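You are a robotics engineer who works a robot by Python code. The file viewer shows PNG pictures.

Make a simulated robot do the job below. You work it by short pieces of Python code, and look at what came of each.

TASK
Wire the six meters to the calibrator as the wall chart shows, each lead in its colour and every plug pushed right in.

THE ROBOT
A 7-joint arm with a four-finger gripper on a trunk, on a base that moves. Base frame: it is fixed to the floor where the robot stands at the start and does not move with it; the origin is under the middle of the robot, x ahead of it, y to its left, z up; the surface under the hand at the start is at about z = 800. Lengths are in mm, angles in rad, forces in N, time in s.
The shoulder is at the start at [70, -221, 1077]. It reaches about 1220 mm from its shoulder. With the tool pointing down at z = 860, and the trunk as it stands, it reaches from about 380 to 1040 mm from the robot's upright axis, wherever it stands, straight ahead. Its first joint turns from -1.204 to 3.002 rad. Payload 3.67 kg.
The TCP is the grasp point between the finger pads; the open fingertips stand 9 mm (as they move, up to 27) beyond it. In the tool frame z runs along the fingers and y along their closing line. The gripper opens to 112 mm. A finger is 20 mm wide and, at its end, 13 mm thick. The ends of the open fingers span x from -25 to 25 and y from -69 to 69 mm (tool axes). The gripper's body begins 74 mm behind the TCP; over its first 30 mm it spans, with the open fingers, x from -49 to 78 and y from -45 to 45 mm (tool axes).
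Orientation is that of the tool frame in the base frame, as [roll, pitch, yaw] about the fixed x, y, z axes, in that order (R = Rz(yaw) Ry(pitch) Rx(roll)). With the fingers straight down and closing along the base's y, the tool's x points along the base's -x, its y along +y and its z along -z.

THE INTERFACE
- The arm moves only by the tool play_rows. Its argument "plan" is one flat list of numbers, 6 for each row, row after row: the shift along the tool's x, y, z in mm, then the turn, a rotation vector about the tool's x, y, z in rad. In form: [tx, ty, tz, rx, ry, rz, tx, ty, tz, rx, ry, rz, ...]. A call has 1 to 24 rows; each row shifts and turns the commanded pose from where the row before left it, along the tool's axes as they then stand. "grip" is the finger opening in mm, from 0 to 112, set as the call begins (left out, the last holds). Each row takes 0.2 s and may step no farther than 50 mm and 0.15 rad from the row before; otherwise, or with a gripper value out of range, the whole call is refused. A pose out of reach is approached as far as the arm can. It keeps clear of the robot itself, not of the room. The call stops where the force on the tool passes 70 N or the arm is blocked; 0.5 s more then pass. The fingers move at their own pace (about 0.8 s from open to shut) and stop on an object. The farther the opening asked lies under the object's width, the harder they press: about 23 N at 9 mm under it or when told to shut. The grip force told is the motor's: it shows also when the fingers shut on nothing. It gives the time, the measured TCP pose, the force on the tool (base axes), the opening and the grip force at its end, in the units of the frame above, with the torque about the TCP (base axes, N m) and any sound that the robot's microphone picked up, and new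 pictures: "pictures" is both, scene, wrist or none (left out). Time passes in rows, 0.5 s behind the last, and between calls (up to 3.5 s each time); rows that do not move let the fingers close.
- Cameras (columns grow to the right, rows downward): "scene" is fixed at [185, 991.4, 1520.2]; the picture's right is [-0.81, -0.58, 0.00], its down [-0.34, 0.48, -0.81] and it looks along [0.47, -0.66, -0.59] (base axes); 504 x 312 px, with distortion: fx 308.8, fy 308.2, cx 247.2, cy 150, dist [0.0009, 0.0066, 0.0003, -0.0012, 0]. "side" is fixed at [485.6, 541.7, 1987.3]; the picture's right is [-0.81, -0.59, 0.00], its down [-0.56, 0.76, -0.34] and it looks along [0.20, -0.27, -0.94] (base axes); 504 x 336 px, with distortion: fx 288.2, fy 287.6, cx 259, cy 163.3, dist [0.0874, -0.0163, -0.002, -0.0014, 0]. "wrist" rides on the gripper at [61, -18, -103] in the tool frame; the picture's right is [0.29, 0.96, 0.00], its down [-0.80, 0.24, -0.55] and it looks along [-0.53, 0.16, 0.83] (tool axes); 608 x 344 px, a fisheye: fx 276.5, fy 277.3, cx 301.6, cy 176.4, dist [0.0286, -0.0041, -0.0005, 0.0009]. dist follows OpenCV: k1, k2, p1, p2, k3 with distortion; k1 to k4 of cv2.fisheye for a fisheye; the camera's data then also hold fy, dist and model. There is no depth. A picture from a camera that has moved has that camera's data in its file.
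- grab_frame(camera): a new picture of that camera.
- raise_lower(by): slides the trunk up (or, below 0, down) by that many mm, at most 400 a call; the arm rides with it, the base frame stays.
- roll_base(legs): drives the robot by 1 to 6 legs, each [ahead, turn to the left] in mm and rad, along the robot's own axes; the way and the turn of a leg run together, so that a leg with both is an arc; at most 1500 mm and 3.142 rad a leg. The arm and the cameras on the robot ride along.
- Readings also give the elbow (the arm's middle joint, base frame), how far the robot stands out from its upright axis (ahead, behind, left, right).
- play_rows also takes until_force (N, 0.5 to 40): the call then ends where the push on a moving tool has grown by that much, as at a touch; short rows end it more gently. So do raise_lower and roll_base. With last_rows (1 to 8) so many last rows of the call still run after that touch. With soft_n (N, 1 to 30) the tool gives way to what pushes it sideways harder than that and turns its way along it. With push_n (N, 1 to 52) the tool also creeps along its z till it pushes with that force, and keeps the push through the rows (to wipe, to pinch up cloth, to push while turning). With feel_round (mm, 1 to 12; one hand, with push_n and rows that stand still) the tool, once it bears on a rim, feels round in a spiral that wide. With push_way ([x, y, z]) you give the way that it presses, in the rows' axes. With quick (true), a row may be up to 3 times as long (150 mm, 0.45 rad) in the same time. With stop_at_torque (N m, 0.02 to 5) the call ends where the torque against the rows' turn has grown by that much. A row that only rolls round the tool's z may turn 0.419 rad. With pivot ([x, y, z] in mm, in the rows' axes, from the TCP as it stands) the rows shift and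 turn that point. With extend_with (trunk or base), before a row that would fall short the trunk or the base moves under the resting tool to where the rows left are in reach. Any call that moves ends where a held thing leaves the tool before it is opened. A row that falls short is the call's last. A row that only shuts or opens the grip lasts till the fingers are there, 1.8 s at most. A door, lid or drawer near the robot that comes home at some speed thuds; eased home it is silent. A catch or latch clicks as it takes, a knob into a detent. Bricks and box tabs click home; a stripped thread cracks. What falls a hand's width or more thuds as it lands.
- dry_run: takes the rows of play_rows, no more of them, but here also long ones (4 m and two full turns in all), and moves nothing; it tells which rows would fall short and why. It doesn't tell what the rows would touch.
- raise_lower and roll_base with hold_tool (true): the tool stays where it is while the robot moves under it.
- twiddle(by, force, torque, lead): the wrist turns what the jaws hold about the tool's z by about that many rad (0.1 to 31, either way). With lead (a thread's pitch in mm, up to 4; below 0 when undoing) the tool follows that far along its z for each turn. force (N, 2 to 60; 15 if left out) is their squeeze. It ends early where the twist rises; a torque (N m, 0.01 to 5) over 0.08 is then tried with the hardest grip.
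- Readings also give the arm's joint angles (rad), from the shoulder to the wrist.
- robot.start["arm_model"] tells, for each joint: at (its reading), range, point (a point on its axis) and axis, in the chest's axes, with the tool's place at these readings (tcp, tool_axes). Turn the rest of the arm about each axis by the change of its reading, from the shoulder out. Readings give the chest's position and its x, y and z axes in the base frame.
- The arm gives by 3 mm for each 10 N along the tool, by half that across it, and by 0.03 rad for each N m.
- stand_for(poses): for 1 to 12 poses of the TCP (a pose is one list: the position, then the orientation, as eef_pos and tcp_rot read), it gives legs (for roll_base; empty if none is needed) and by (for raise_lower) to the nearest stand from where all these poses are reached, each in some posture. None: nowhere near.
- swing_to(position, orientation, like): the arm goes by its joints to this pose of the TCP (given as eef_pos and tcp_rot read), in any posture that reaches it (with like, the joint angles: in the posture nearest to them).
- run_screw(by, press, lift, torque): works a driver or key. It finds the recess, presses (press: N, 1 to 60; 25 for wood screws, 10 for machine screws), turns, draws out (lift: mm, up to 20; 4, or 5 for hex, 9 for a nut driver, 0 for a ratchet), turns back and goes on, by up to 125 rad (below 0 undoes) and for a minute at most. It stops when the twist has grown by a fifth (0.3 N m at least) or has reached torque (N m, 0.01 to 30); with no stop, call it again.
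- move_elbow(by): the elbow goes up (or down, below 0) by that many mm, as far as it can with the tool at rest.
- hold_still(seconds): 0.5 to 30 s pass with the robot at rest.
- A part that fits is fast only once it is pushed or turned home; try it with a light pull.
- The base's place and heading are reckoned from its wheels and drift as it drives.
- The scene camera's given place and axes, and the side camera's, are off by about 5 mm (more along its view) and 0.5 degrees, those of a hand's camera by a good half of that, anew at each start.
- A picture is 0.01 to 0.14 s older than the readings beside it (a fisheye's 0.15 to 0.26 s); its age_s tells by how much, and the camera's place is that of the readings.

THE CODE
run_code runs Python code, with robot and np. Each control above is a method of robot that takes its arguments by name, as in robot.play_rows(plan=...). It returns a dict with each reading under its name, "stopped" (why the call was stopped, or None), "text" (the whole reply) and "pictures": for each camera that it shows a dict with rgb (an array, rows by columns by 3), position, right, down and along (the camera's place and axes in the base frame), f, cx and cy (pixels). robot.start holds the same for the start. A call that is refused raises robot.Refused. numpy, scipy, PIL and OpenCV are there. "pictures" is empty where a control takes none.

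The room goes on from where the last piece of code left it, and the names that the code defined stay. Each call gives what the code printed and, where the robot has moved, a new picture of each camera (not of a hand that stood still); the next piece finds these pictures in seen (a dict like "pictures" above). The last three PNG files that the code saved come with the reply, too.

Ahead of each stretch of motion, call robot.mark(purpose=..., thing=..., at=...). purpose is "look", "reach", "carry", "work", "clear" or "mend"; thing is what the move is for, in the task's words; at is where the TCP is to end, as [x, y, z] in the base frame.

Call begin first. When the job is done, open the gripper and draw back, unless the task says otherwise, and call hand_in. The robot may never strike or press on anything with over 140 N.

Request:
begin()

```text
The code runs in /workdir/runs/start0.
clock: 0.0
eef_pos: [625.9, -109.9, 1148.4]
tcp_rot: [3.141, 0.001, -3.141]
wrist_force: [-0.7, -0.5, 0.6]
moment: [-0.02, -0.01, 0.01]
finger_gap: 112.2
gripper_force: 0.0
joint angles: [2.932, 0.059, 0.271, 1.911, -0.129, -1.049, 0.319]
elbow: [214.2, -246.0, 1578.1]
trunk travel left (down, up): [-525.0, 315.0]
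robot x, y, heading: [-2.6, -1.8, -0.002]
stands out: [688.0, 280.0, 300.0, 314.0]
chest position: [-0.6, -0.6, 1076.9]
chest axes: [[1.0, 0.0, -0.0001], [0.0, 1.0, 0.0002], [0.0001, -0.0002, 1.0]]
at 0 s; pictures: scene, wrist, side
```

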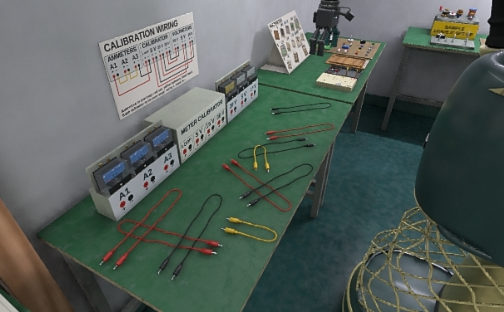

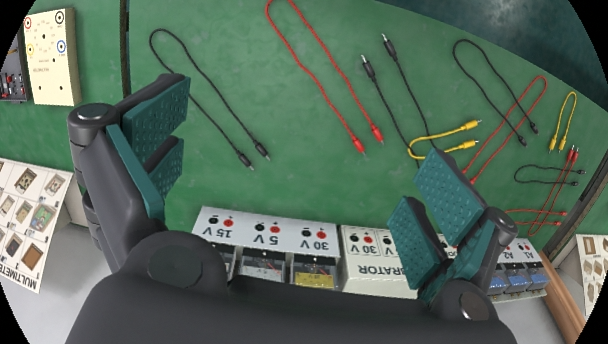

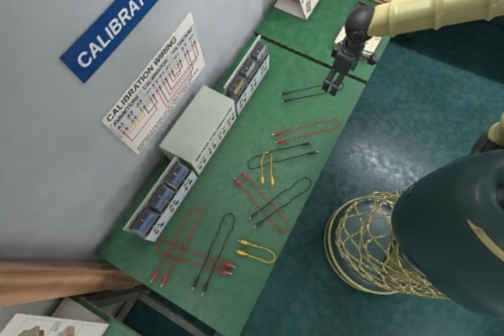

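```python
import numpy as np, cv2, os, json
from PIL import Image
print(os.getcwd())
s=robot.start
print(s.keys())
for k,v in s.items():
    if k not in('pictures',): print(k, v)
for c,p in s['pictures'].items():
    print(c,{k:(v if k!='rgb' else v.shape) for k,v in p.items()})
def save(img,name,scale=1,box=None):
    im=Image.fromarray(img)
    if box: im=im.crop(box)
    im=im.resize((int(im.width*scale),int(im.height*scale)),Image.BICUBIC)
    im.save(name)
save(s['pictures']['scene']['rgb'],'a.png',8,(90,0,230,130))
save(s['pictures']['side']['rgb'],'b.png',8,(90,0,230,160))
save(s['pictures']['wrist']['rgb'],'c.png',3)
```

```text
/workdir/runs/start0
dict_keys(['stopped', 'text', 'clock', 'eef_pos', 'tcp_rot', 'wrist_force', 'moment', 'finger_gap', 'gripper_force', 'joint angles', 'elbow', 'trunk travel left (down, up)', 'robot x, y, heading', 'stands out', 'chest position', 'chest axes', 'pictures', 'arm_model'])
stopped None
text clock: 0.0
eef_pos: [625.9, -109.9, 1148.4]
tcp_rot: [3.141, 0.001, -3.141]
wrist_force: [-0.7, -0.5, 0.6]
moment: [-0.02, -0.01, 0.01]
finger_gap: 112.2
gripper_force: 0.0
joint angles: [2.932, 0.059, 0.271, 1.911, -0.129, -1.049, 0.319]
elbow: [214.2, -246.0, 1578.1]
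trunk travel left (down, up): [-525.0, 315.0]
robot x, y, heading: [-2.6, -1.8, -0.002]
stands out: [688.0, 280.0, 300.0, 314.0]
chest position: [-0.6, -0.6, 1076.9]
chest axes: [[1.0, 0.0, -0.0001], [0.0, 1.0, 0.0002], [0.0001, -0.0002, 1.0]]
clock 0.0
eef_pos [625.9, -109.9, 1148.4]
tcp_rot [3.141, 0.001, -3.141]
wrist_force [-0.7, -0.5, 0.6]
moment [-0.02, -0.01, 0.01]
finger_gap 112.2
gripper_force 0.0
joint angles [2.932, 0.059, 0.271, 1.911, -0.129, -1.049, 0.319]
elbow [214.2, -246.0, 1578.1]
trunk travel left (down, up) [-525.0, 315.0]
robot x, y, heading [-2.6, -1.8, -0.002]
stands out [688.0, 280.0, 300.0, 314.0]
chest position [-0.6, -0.6, 1076.9]
chest axes [[1.0, 0.0, -0.0001], [0.0, 1.0, 0.0002], [0.0001, -0.0002, 1.0]]
arm_model {'at': [2.93303, 0.05934, 0.27105, 1.91044, -0.12881, -1.04842, 0.31852], 'range': [[-1.15192, 2.96706], [-0.40143, 2.56563], [-2.56563, 2.56563], [0.03491, 2.51327], [-2.86234, 2.86234], [-2.00713, 2.00713], [-3.00197, 3.00197]], 'point': [[69.9, -135.9, 0.1], [69.9, -221.2, 0.1], [102.1, -230.4, 152.5], [211.9, -242.1, 501.3], [356.9, -199.2, 456.1], [625.6, -110.5, 293.3], [625.6, -110.5, 238.3]], 'axis': [[0.0, -1.0, 0.0002], [0.9784, -0.0001, -0.207], [0.2066, -0.059, 0.9766], [-0.2502, 0.9618, 0.1111], [0.8231, 0.2717, -0.4987], [0.3136, -0.9496, 0.0002], [0.0002, -0.0002, -1.0]], 'slides': [False, False, False, False, False, False, False], 'tcp': [625.6, -110.6, 71.8], 'tool_axes': [[-1.0, -0.0004, -0.0002], [-0.0004, 1.0, -0.0002], [0.0002, -0.0002, -1.0]]}
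scene {'position': array([ 185. ,  991.4, 1520.2]), 'right': array([-0.8139, -0.581 ,  0.    ]), 'down': array([-0.3428,  0.4803, -0.8074]), 'along': array([ 0.469 , -0.6571, -0.59  ]), 'f': 308.8, 'cx': 247.2, 'cy': 150.0, 'fy': 308.2, 'dist': array([ 0.0009,  0.0066,  0.0003, -0.0012,  0.    ]), 'model': 'radial', 'age_s': 0.028, 'rgb': (312, 504, 3)}
wrist {'position': array([ 563.7, -130.2, 1251.7]), 'right': array([-2.876e-01,  9.578e-01, -4.000e-04]), 'down': array([0.7982, 0.24  , 0.5524]), 'along': array([ 0.5292,  0.1586, -0.8335]), 'f': 276.5, 'cx': 301.6, 'cy': 176.4, 'fy': 277.3, 'dist': array([ 0.0286, -0.0041, -0.0005,  0.0009]), 'model': 'fisheye', 'age_s': 0.18, 'rgb': (344, 608, 3)}
side {'position': array([ 485.6,  541.7, 1987.3]), 'right': array([-0.8061, -0.5918,  0.    ]), 'down': array([-0.5575,  0.7593, -0.3357]), 'along': array([ 0.1987, -0.2706, -0.942 ]), 'f': 288.2, 'cx': 259.0, 'cy': 163.3, 'fy': 287.6, 'dist': array([ 0.0874, -0.0163, -0.002 , -0.0014,  0.    ]), 'model': 'radial', 'age_s': 0.042, 'rgb': (336, 504, 3)}
at 0 s; pictures: a.png, b.png, c.png
```

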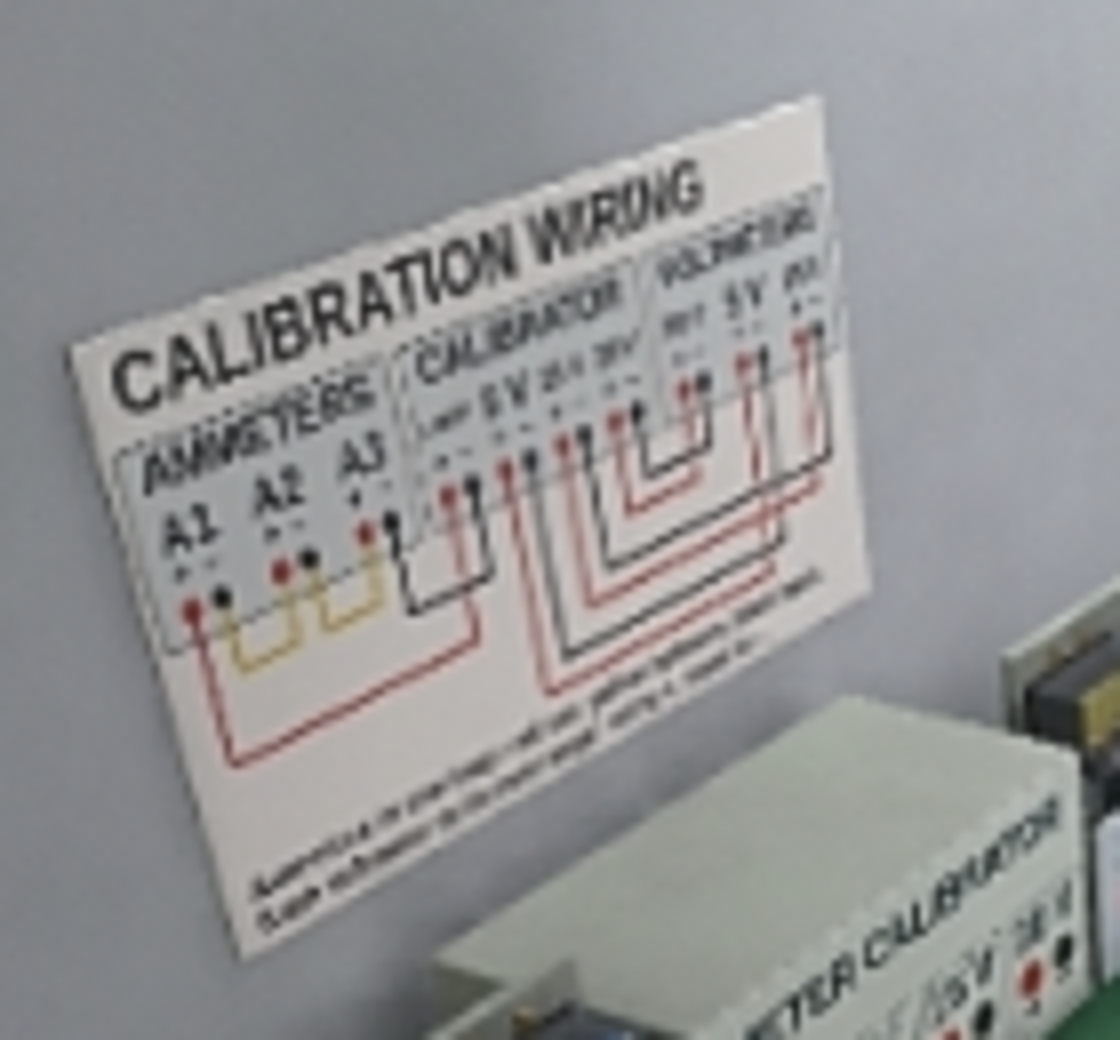

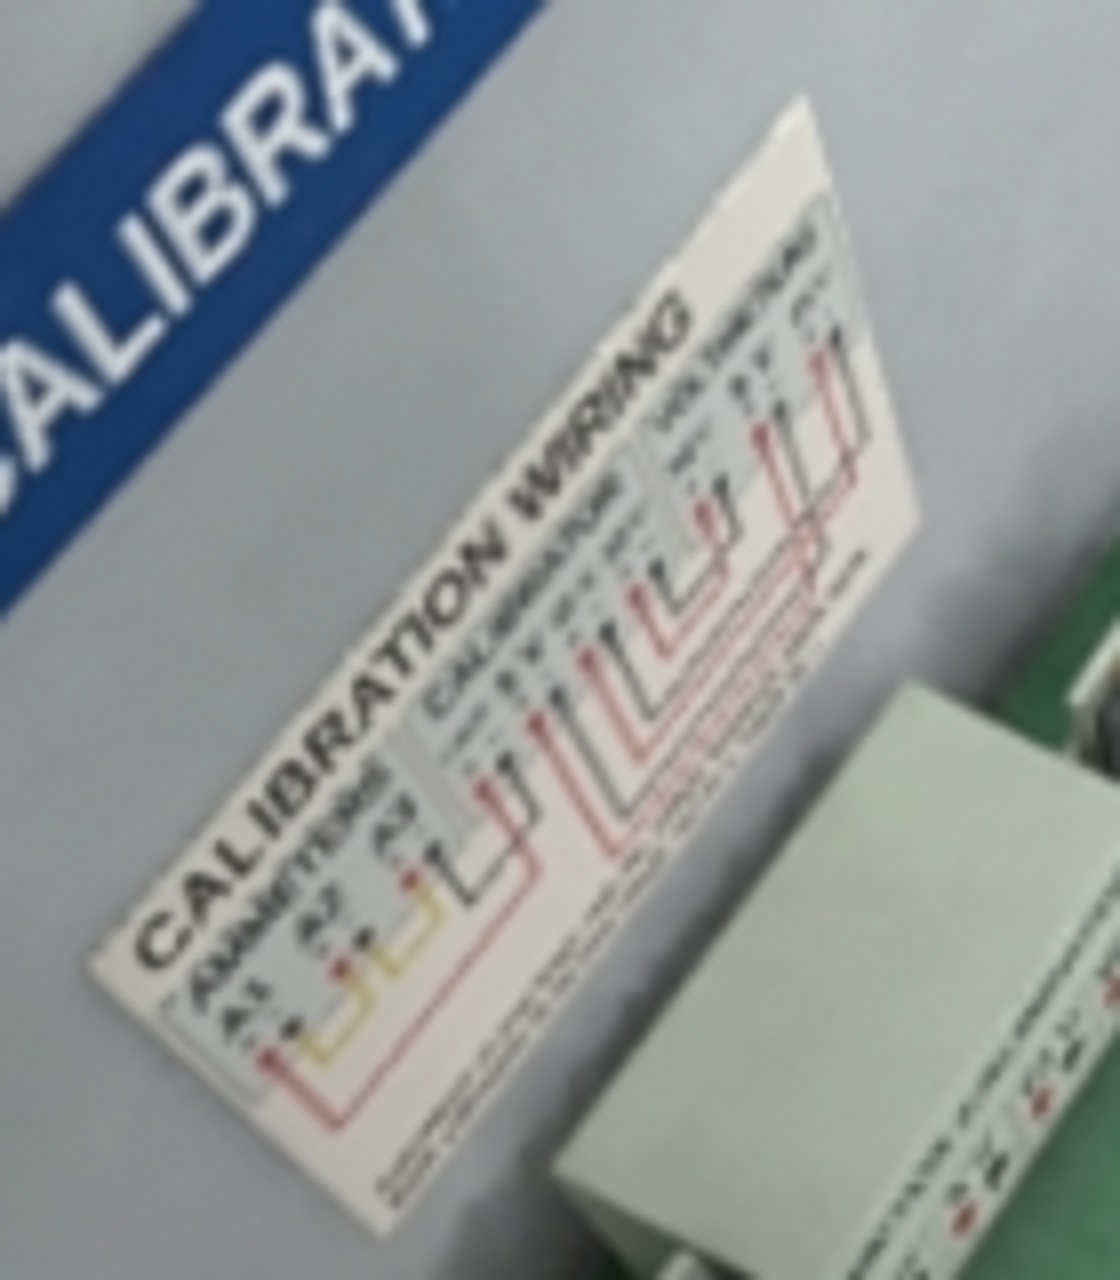

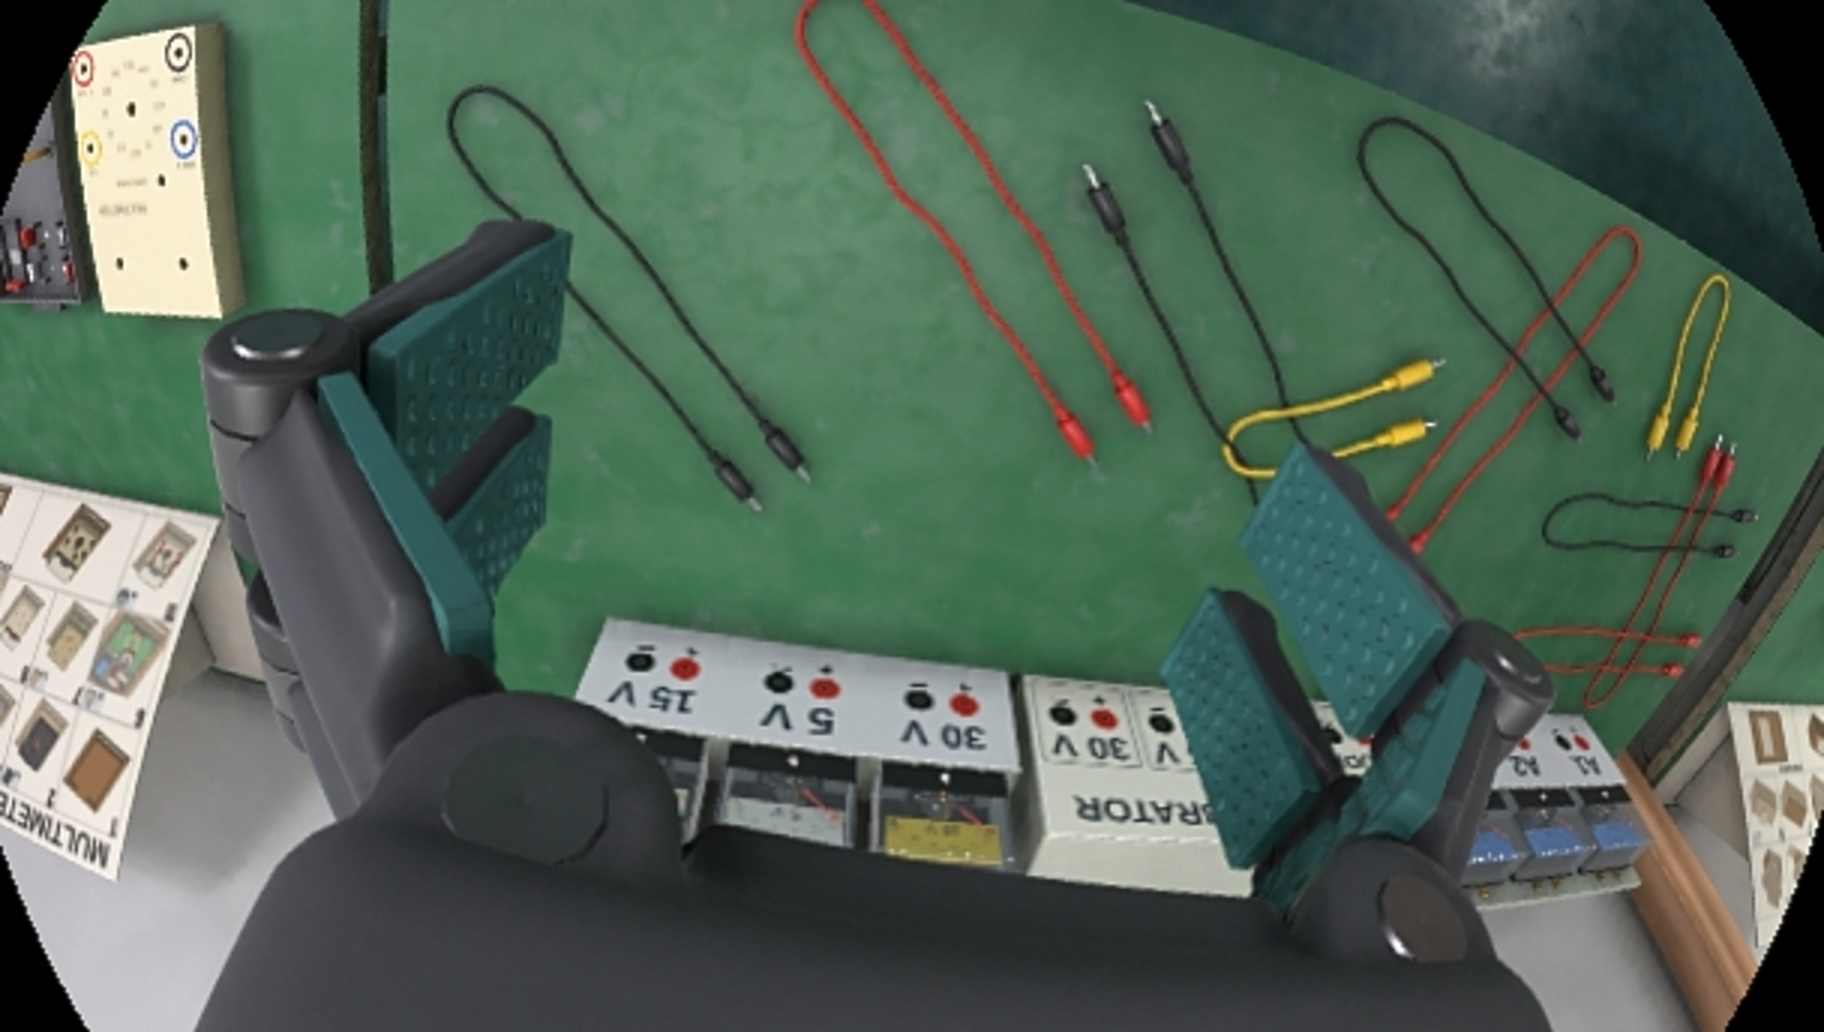

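```python
def avg(cam,n=8):
    acc=None
    for i in range(n):
        r=robot.grab_frame(camera=cam)
        p=r['pictures'][cam]
        acc=p['rgb'].astype(float) if acc is None else acc+p['rgb']
    p=dict(p); p['rgb']=np.clip(acc/n+.5,0,255).astype(np.uint8)
    return p
def camR(p):
    R=np.array([p['right'],p['down'],p['along']],float)
    u,_,vt=np.linalg.svd(R); return u@vt
def K(p): return np.array([[p['f'],0,p['cx']],[0,p['fy'],p['cy']],[0,0,1.]])
def proj(p,X):
    X=np.asarray(X,float); sh=X.shape[:-1]
    Xc=(X.reshape(-1,3)-p['position'])@camR(p).T
    d=np.asarray(p['dist'],float)
    if p['model']=='fisheye':
        r=np.hypot(Xc[:,0],Xc[:,1])+1e-12; th=np.arctan2(r,Xc[:,2])
        td=th*(1+d[0]*th**2+d[1]*th**4+d[2]*th**6+d[3]*th**8)
        x=Xc[:,0]/r*td; y=Xc[:,1]/r*td
    else:
        a=Xc[:,0]/Xc[:,2]; b=Xc[:,1]/Xc[:,2]; r2=a*a+b*b
        k=1+d[0]*r2+d[1]*r2**2+d[4]*r2**3
        x=a*k+2*d[2]*a*b+d[3]*(r2+2*a*a); y=b*k+d[2]*(r2+2*b*b)+2*d[3]*a*b
    return np.stack([p['f']*x+p['cx'],p['fy']*y+p['cy']],-1).reshape(sh+(2,))
def ray(p,uv):
    uv=np.asarray(uv,float); sh=uv.shape[:-1]; uv=uv.reshape(-1,2)
    d=np.asarray(p['dist'],float)
    if p['model']=='fisheye':
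        x=(uv[:,0]-p['cx'])/p['f']; y=(uv[:,1]-p['cy'])/p['fy']; td=np.hypot(x,y)+1e-12; th=td.copy()
        for i in range(20): th=td/(1+d[0]*th**2+d[1]*th**4+d[2]*th**6+d[3]*th**8)
        v=np.stack([x/td*np.sin(th),y/td*np.sin(th),np.cos(th)],-1)
    else:
        n=cv2.undistortPoints(uv.reshape(-1,1,2),K(p),d).reshape(-1,2)
        v=np.c_[n,np.ones(len(n))]; v/=np.linalg.norm(v,axis=1)[:,None]
    return (v@camR(p)).reshape(sh+(3,))
def onplane(p,uv,ax,val):
    d=ray(p,uv); t=(val-p['position'][ax])/d[...,ax]
    return p['position']+d*t[...,None]
def tri(obs):
    A=np.zeros((3,3)); b=np.zeros(3)
    for p,uv in obs:
        d=ray(p,uv); M=np.eye(3)-np.outer(d,d); A+=M; b+=M@p['position']
    X=np.linalg.solve(A,b)
    return X,[np.round(proj(p,X)-uv,1) for p,uv in obs]
def rect(p,O,U,V,w,h,res):
    jj,ii=np.meshgrid(np.arange(int(w*res)),np.arange(int(h*res)))
    X=np.asarray(O,float)+jj[...,None]/res*np.asarray(U,float)+ii[...,None]/res*np.asarray(V,float)
    m=proj(p,X).astype(np.float32)
    return cv2.remap(p['rgb'],m[...,0],m[...,1],cv2.INTER_CUBIC)
def top(p,z=800,x0=350,x1=1050,y0=-350,y1=1000,res=1.3,step=50):
    im=rect(p,[x1,y1,z],[0,-1,0],[-1,0,0],y1-y0,x1-x0,res).copy()
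    for y in range(int(np.ceil(y0/step)*step),int(y1)+1,step):
        j=int((y1-y)*res); cv2.line(im,(j,0),(j,8),(255,255,255),1); cv2.putText(im,str(y),(j-12,22),0,0.4,(255,255,255),1)
        for x in range(int(np.ceil(x0/step)*step),int(x1)+1,step):
            cv2.circle(im,(j,int((x1-x)*res)),1,(255,255,255),-1)
    for x in range(int(np.ceil(x0/step)*step),int(x1)+1,step):
        i=int((x1-x)*res); cv2.putText(im,str(x),(2,i+4),0,0.4,(255,255,255),1)
    return im
S0=avg('scene'); D0=avg('side'); W0=avg('wrist')
save(top(S0),'a.png'); save(top(D0),'b.png'); save(top(W0),'c.png')
```

```text
at 0 s; pictures: a.png, b.png, c.png
```

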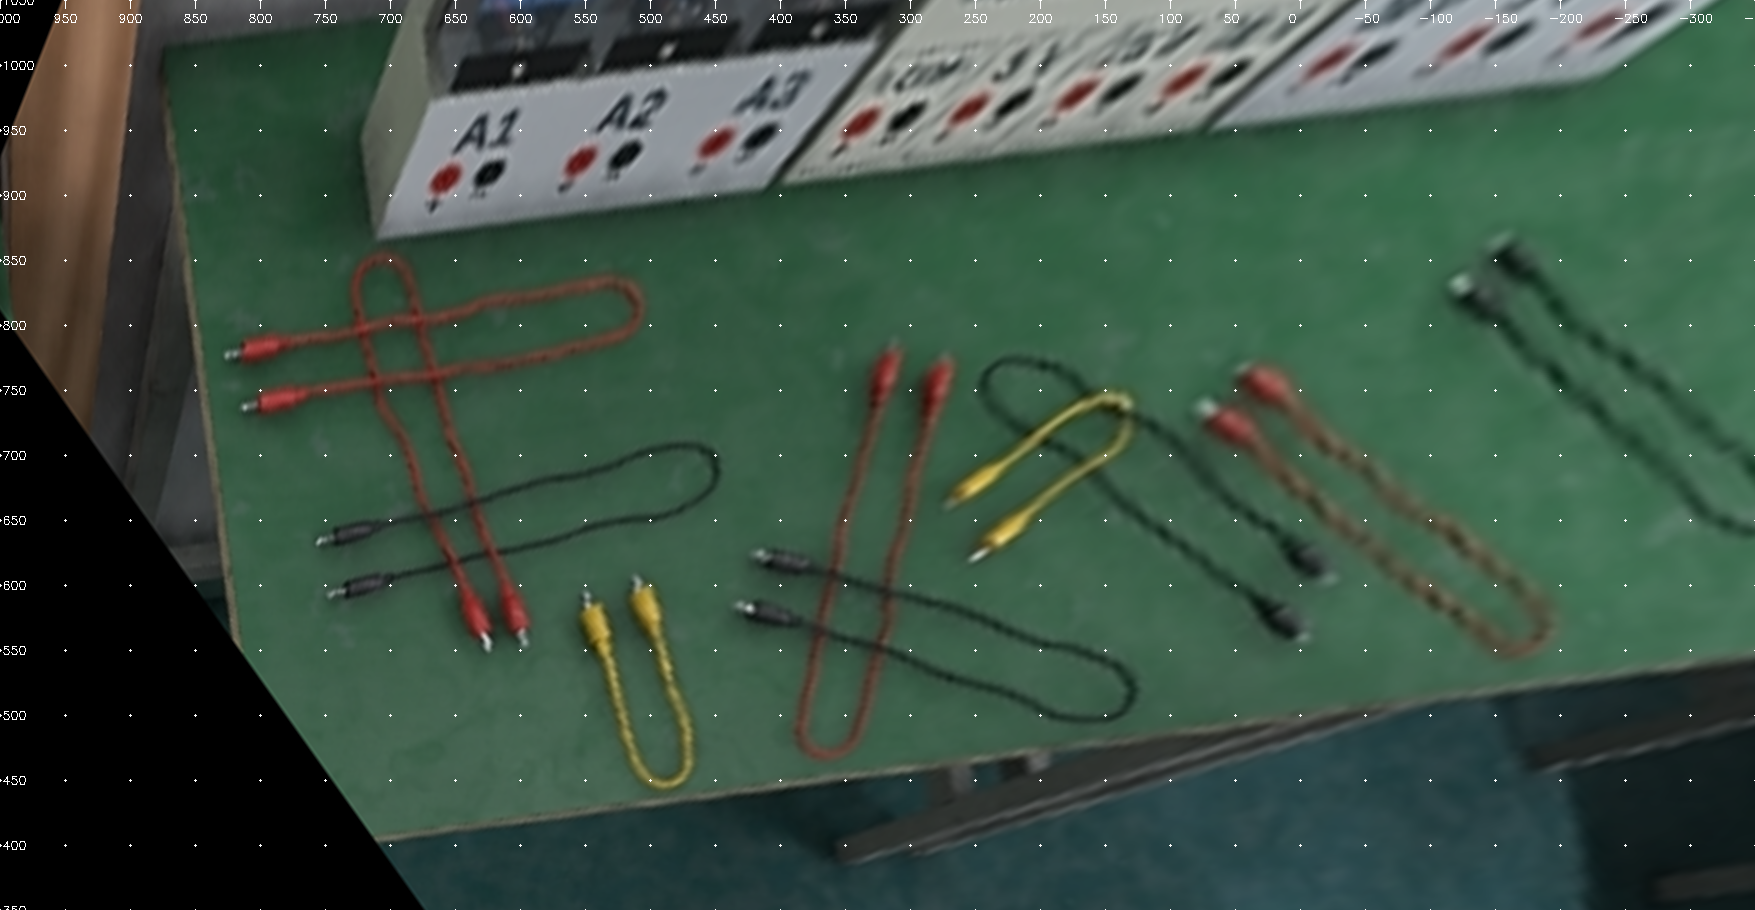

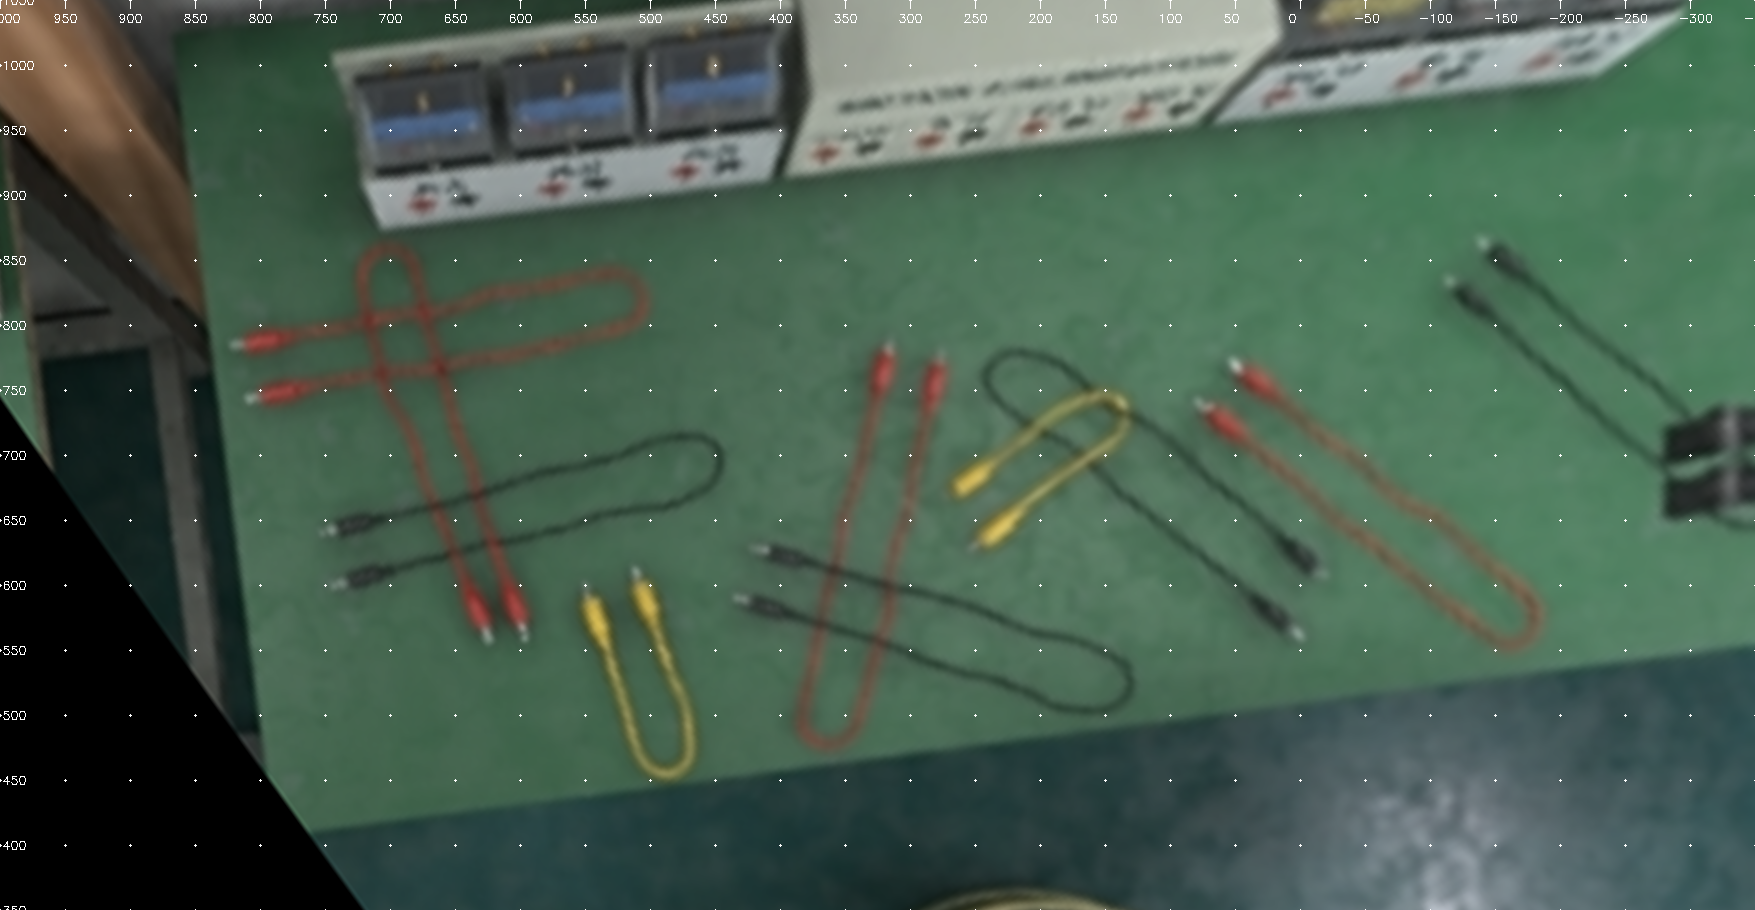

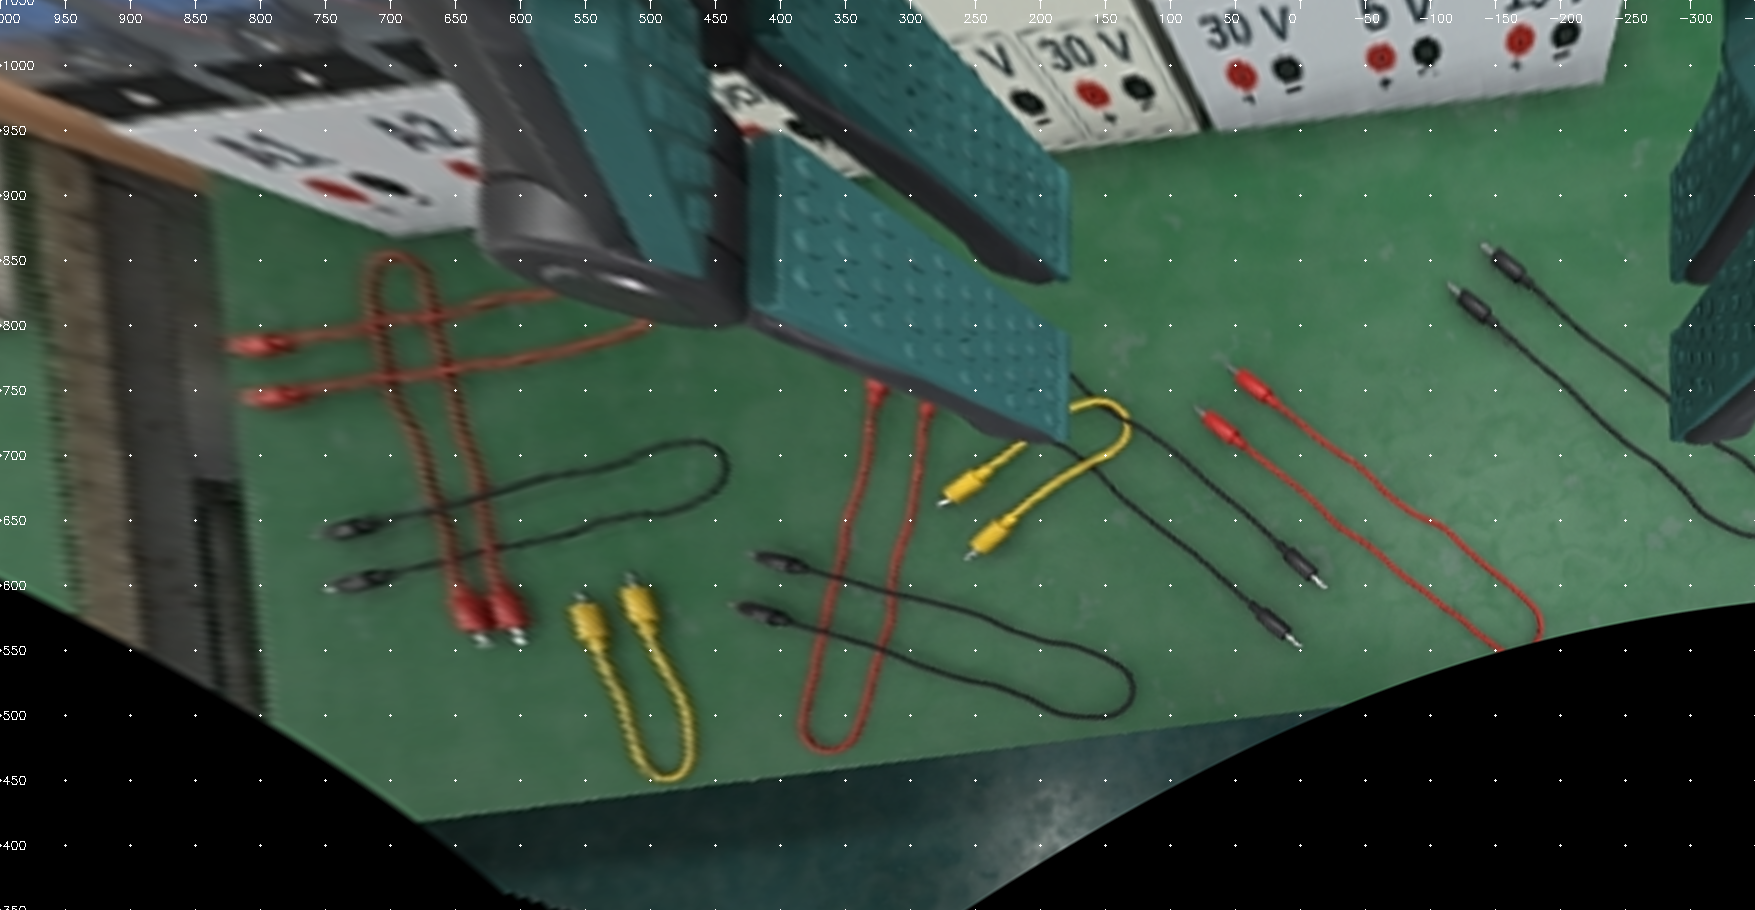

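```python
ang=np.arctan2(118,945)
nrm=np.array([np.cos(ang),np.sin(ang),0]); lat=np.array([np.sin(ang),-np.cos(ang),0])
O=np.array([870,710,800.])
ims=[]
for p in (S0,D0,W0):
    im=rect(p,O-lat*30+[0,0,170],lat,[0,0,-1],1020,190,1.8).copy()
    for u in range(0,1000,50):
        cv2.putText(im,str(u),(int((u+30)*1.8)-10,12),0,.4,(255,255,0),1)
        for z in range(0,160,25): cv2.circle(im,(int((u+30)*1.8),int((170-z)*1.8)),1,(255,255,0),-1)
    ims.append(im)
save(np.vstack(ims),'a.png')
# chart
cs=[(98.5,43.2),(192.5,12),(199,74),(120,120)]
cd=[(101,121),(190.5,12),(205,64.5),(138,154.5)]
for a,b in zip(cs,cd): print(tri([(S0,np.array(a)-.5),(D0,np.array(b)-.5)]))
H=cv2.getPerspectiveTransform(np.float32(cs)-.5,np.float32([(20,20),(1420,20),(1420,920),(20,920)]))
save(cv2.warpPerspective(S0['rgb'],H,(1440,940),flags=cv2.INTER_CUBIC),'b.png')
save(S0['rgb'],'c.png',3)
```

```text
(array([1085.27140642,  489.59665263, 1234.93554444]), [array([0.7, 0.2]), array([-0.8,  0. ])])
(array([1140.87223828,   33.14337713, 1236.87928067]), [array([0.2, 0. ]), array([-0.2, -0. ])])
(array([1145.51325796,   28.04217072,  971.87437574]), [array([-0.1, -0. ]), array([0.1, 0. ])])
(array([1088.29678769,  489.24082025,  969.7663386 ]), [array([0.5, 0.1]), array([-0.5,  0. ])])
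at 0 s; pictures: a.png, b.png, c.png
```

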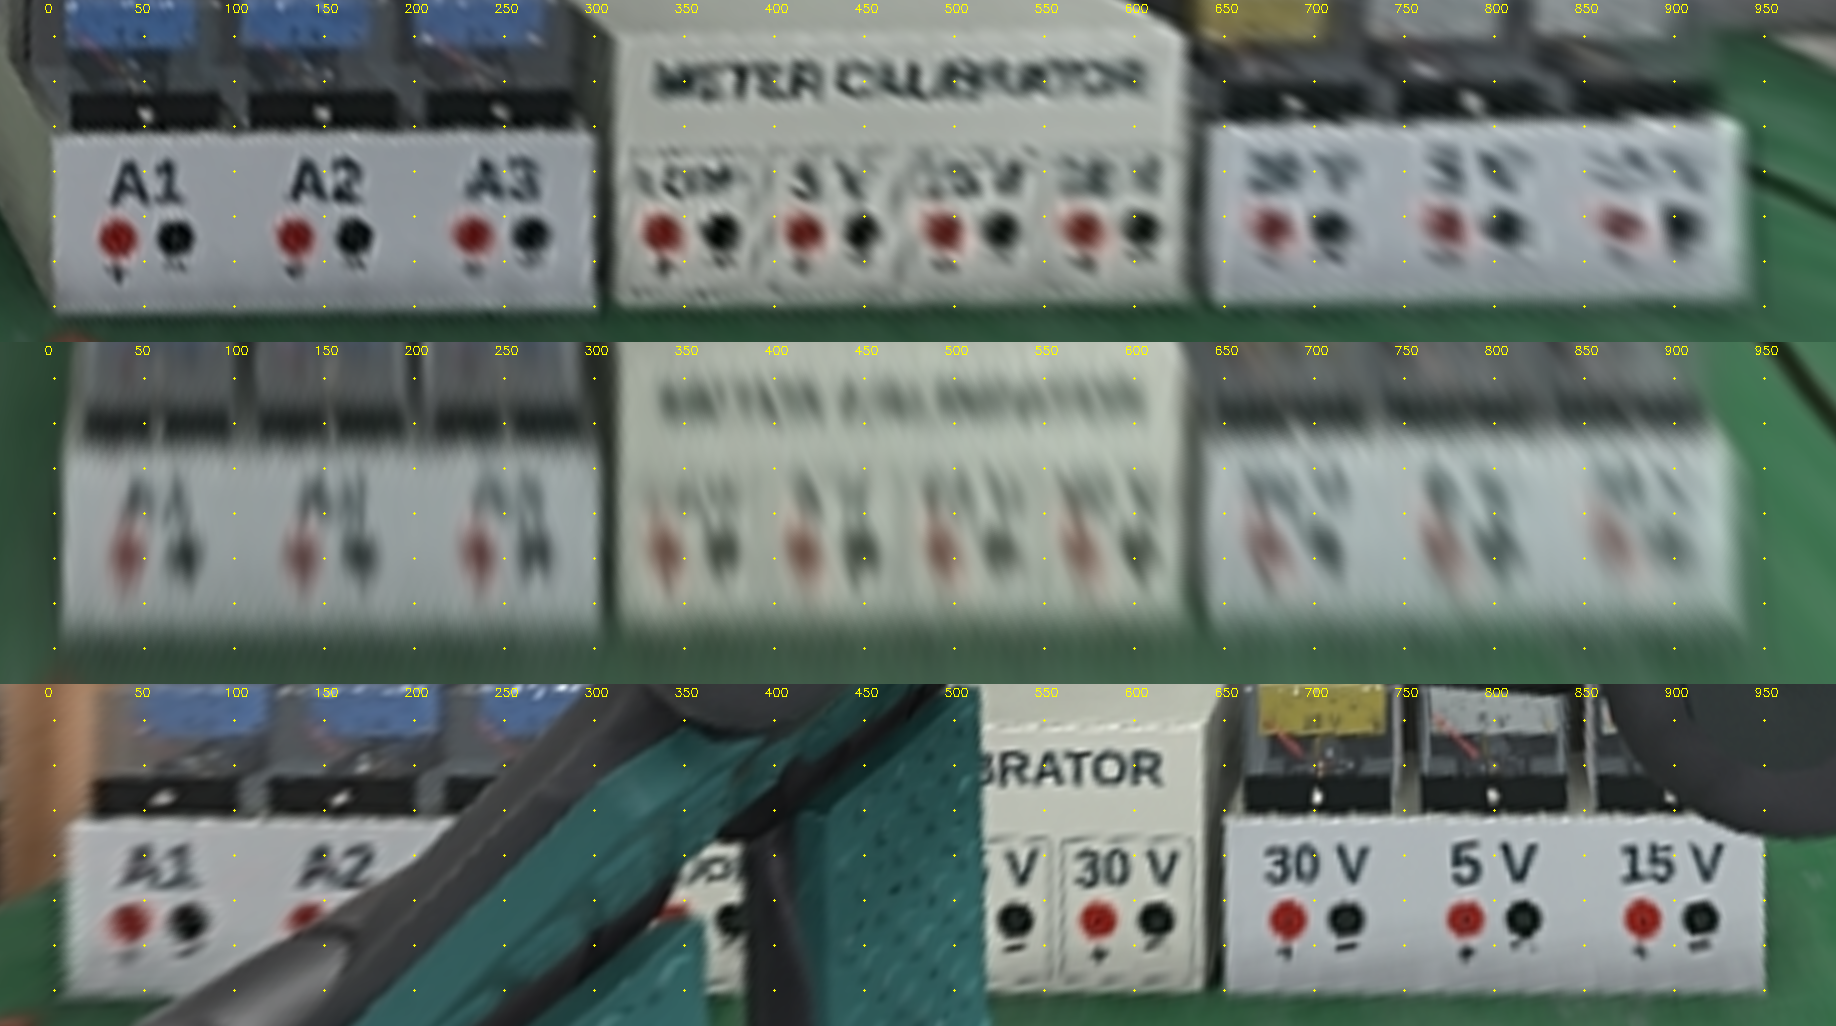

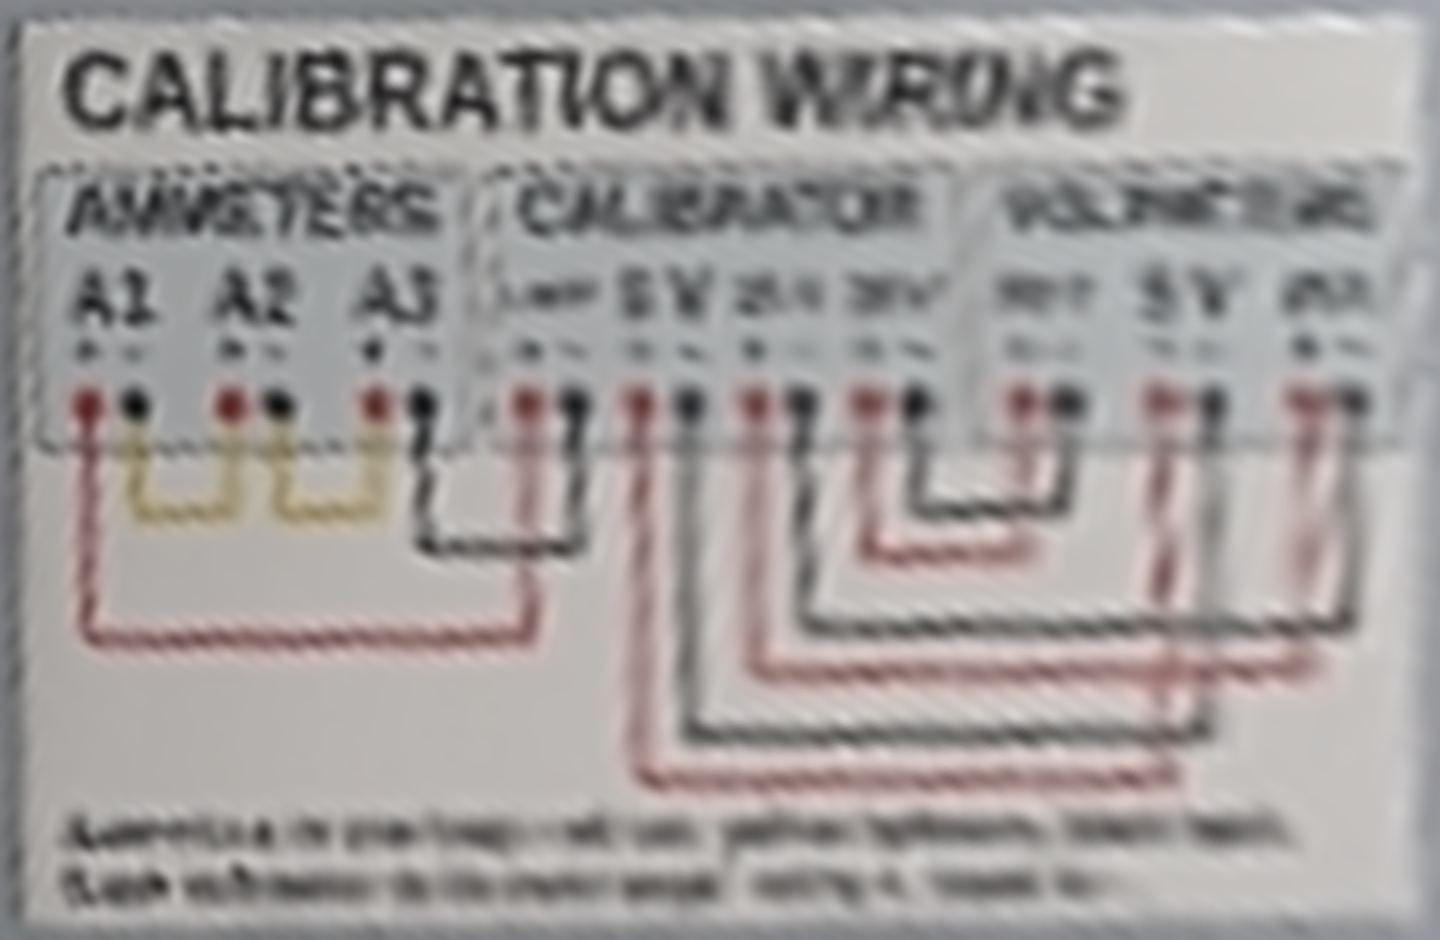

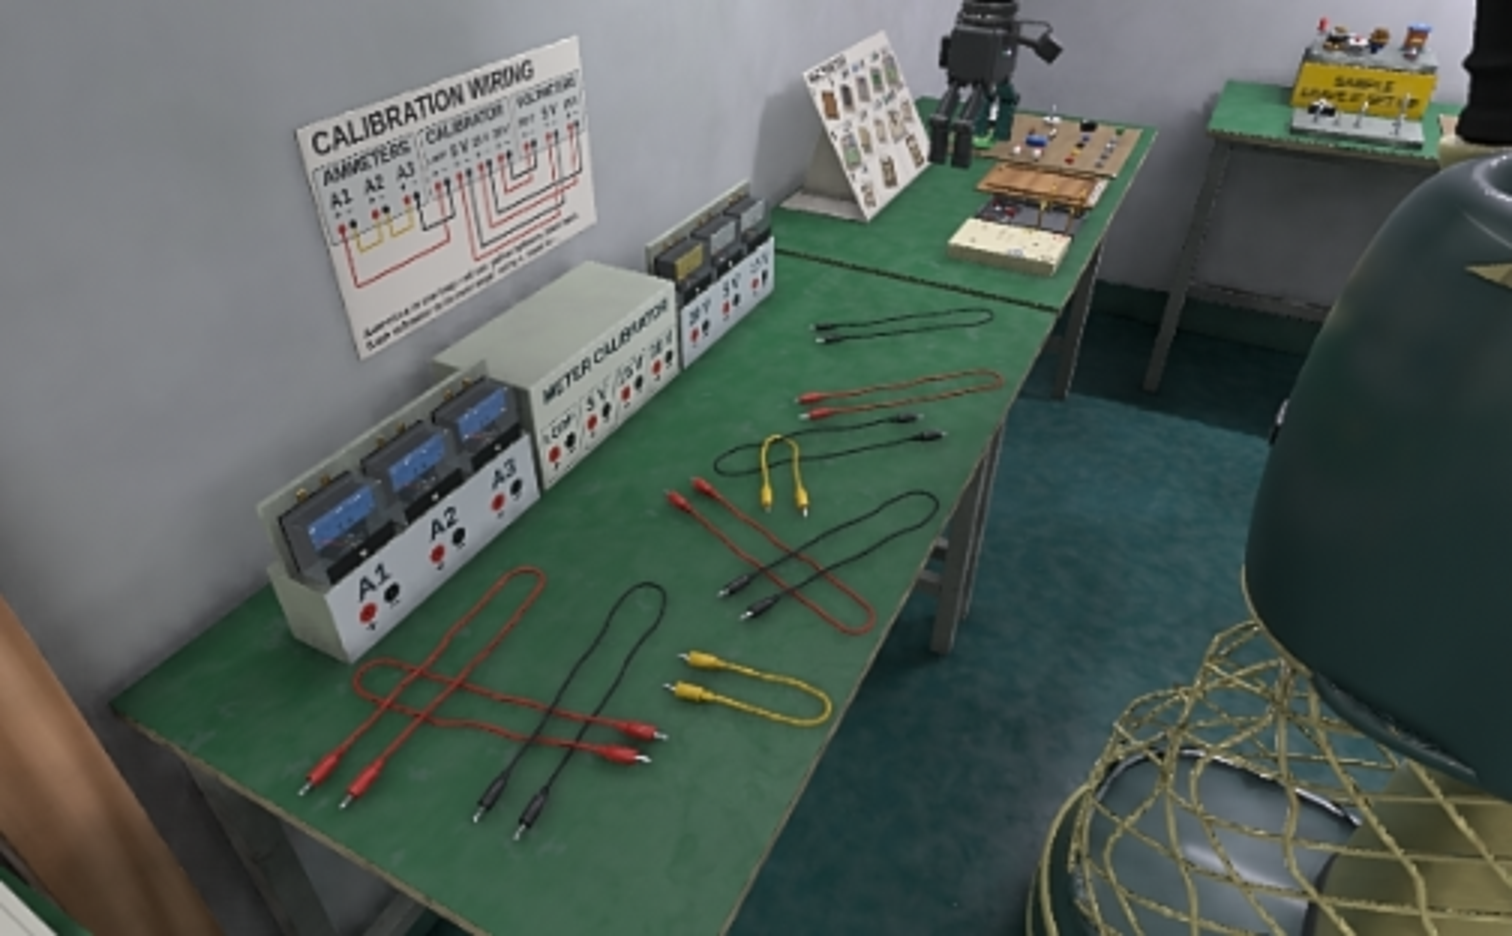

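```python
from scipy.spatial.transform import Rotation as Rot
def Rof(r): return Rot.from_euler('xyz',r['tcp_rot']).as_matrix()
def Pof(r): return np.array(r['eef_pos'],float)
def toolview(p,r,y,x0=-110,x1=140,z0=-260,z1=50,res=3):
    R=Rof(r);P=Pof(r)
    im=rect(p,P+R@[x0,y,z0],R[:,0],R[:,2],x1-x0,z1-z0,res).copy()
    for x in range(-100,x1,25):
        cv2.putText(im,str(x),(int((x-x0)*res)-10,12),0,.4,(255,255,0),1)
        for z in range(-250,z1,25): cv2.circle(im,(int((x-x0)*res),int((z-z0)*res)),1,(255,255,0),-1)
    for z in range(-250,z1,25): cv2.putText(im,str(z),(0,int((z-z0)*res)+4),0,.4,(255,255,0),1)
    return im
save(np.hstack([toolview(S0,s,45),toolview(D0,s,45)]),'a.png')
save(np.hstack([top(W0,807,690,800,0,110,7,10),top(W0,807,540,650,-40,70,7,10)]),'b.png')
save(np.hstack([top(S0,803,540,880,560,840,3,50),top(W0,803,540,880,560,840,3,50)]),'c.png')
```

```text
at 0 s; pictures: a.png, b.png, c.png
```

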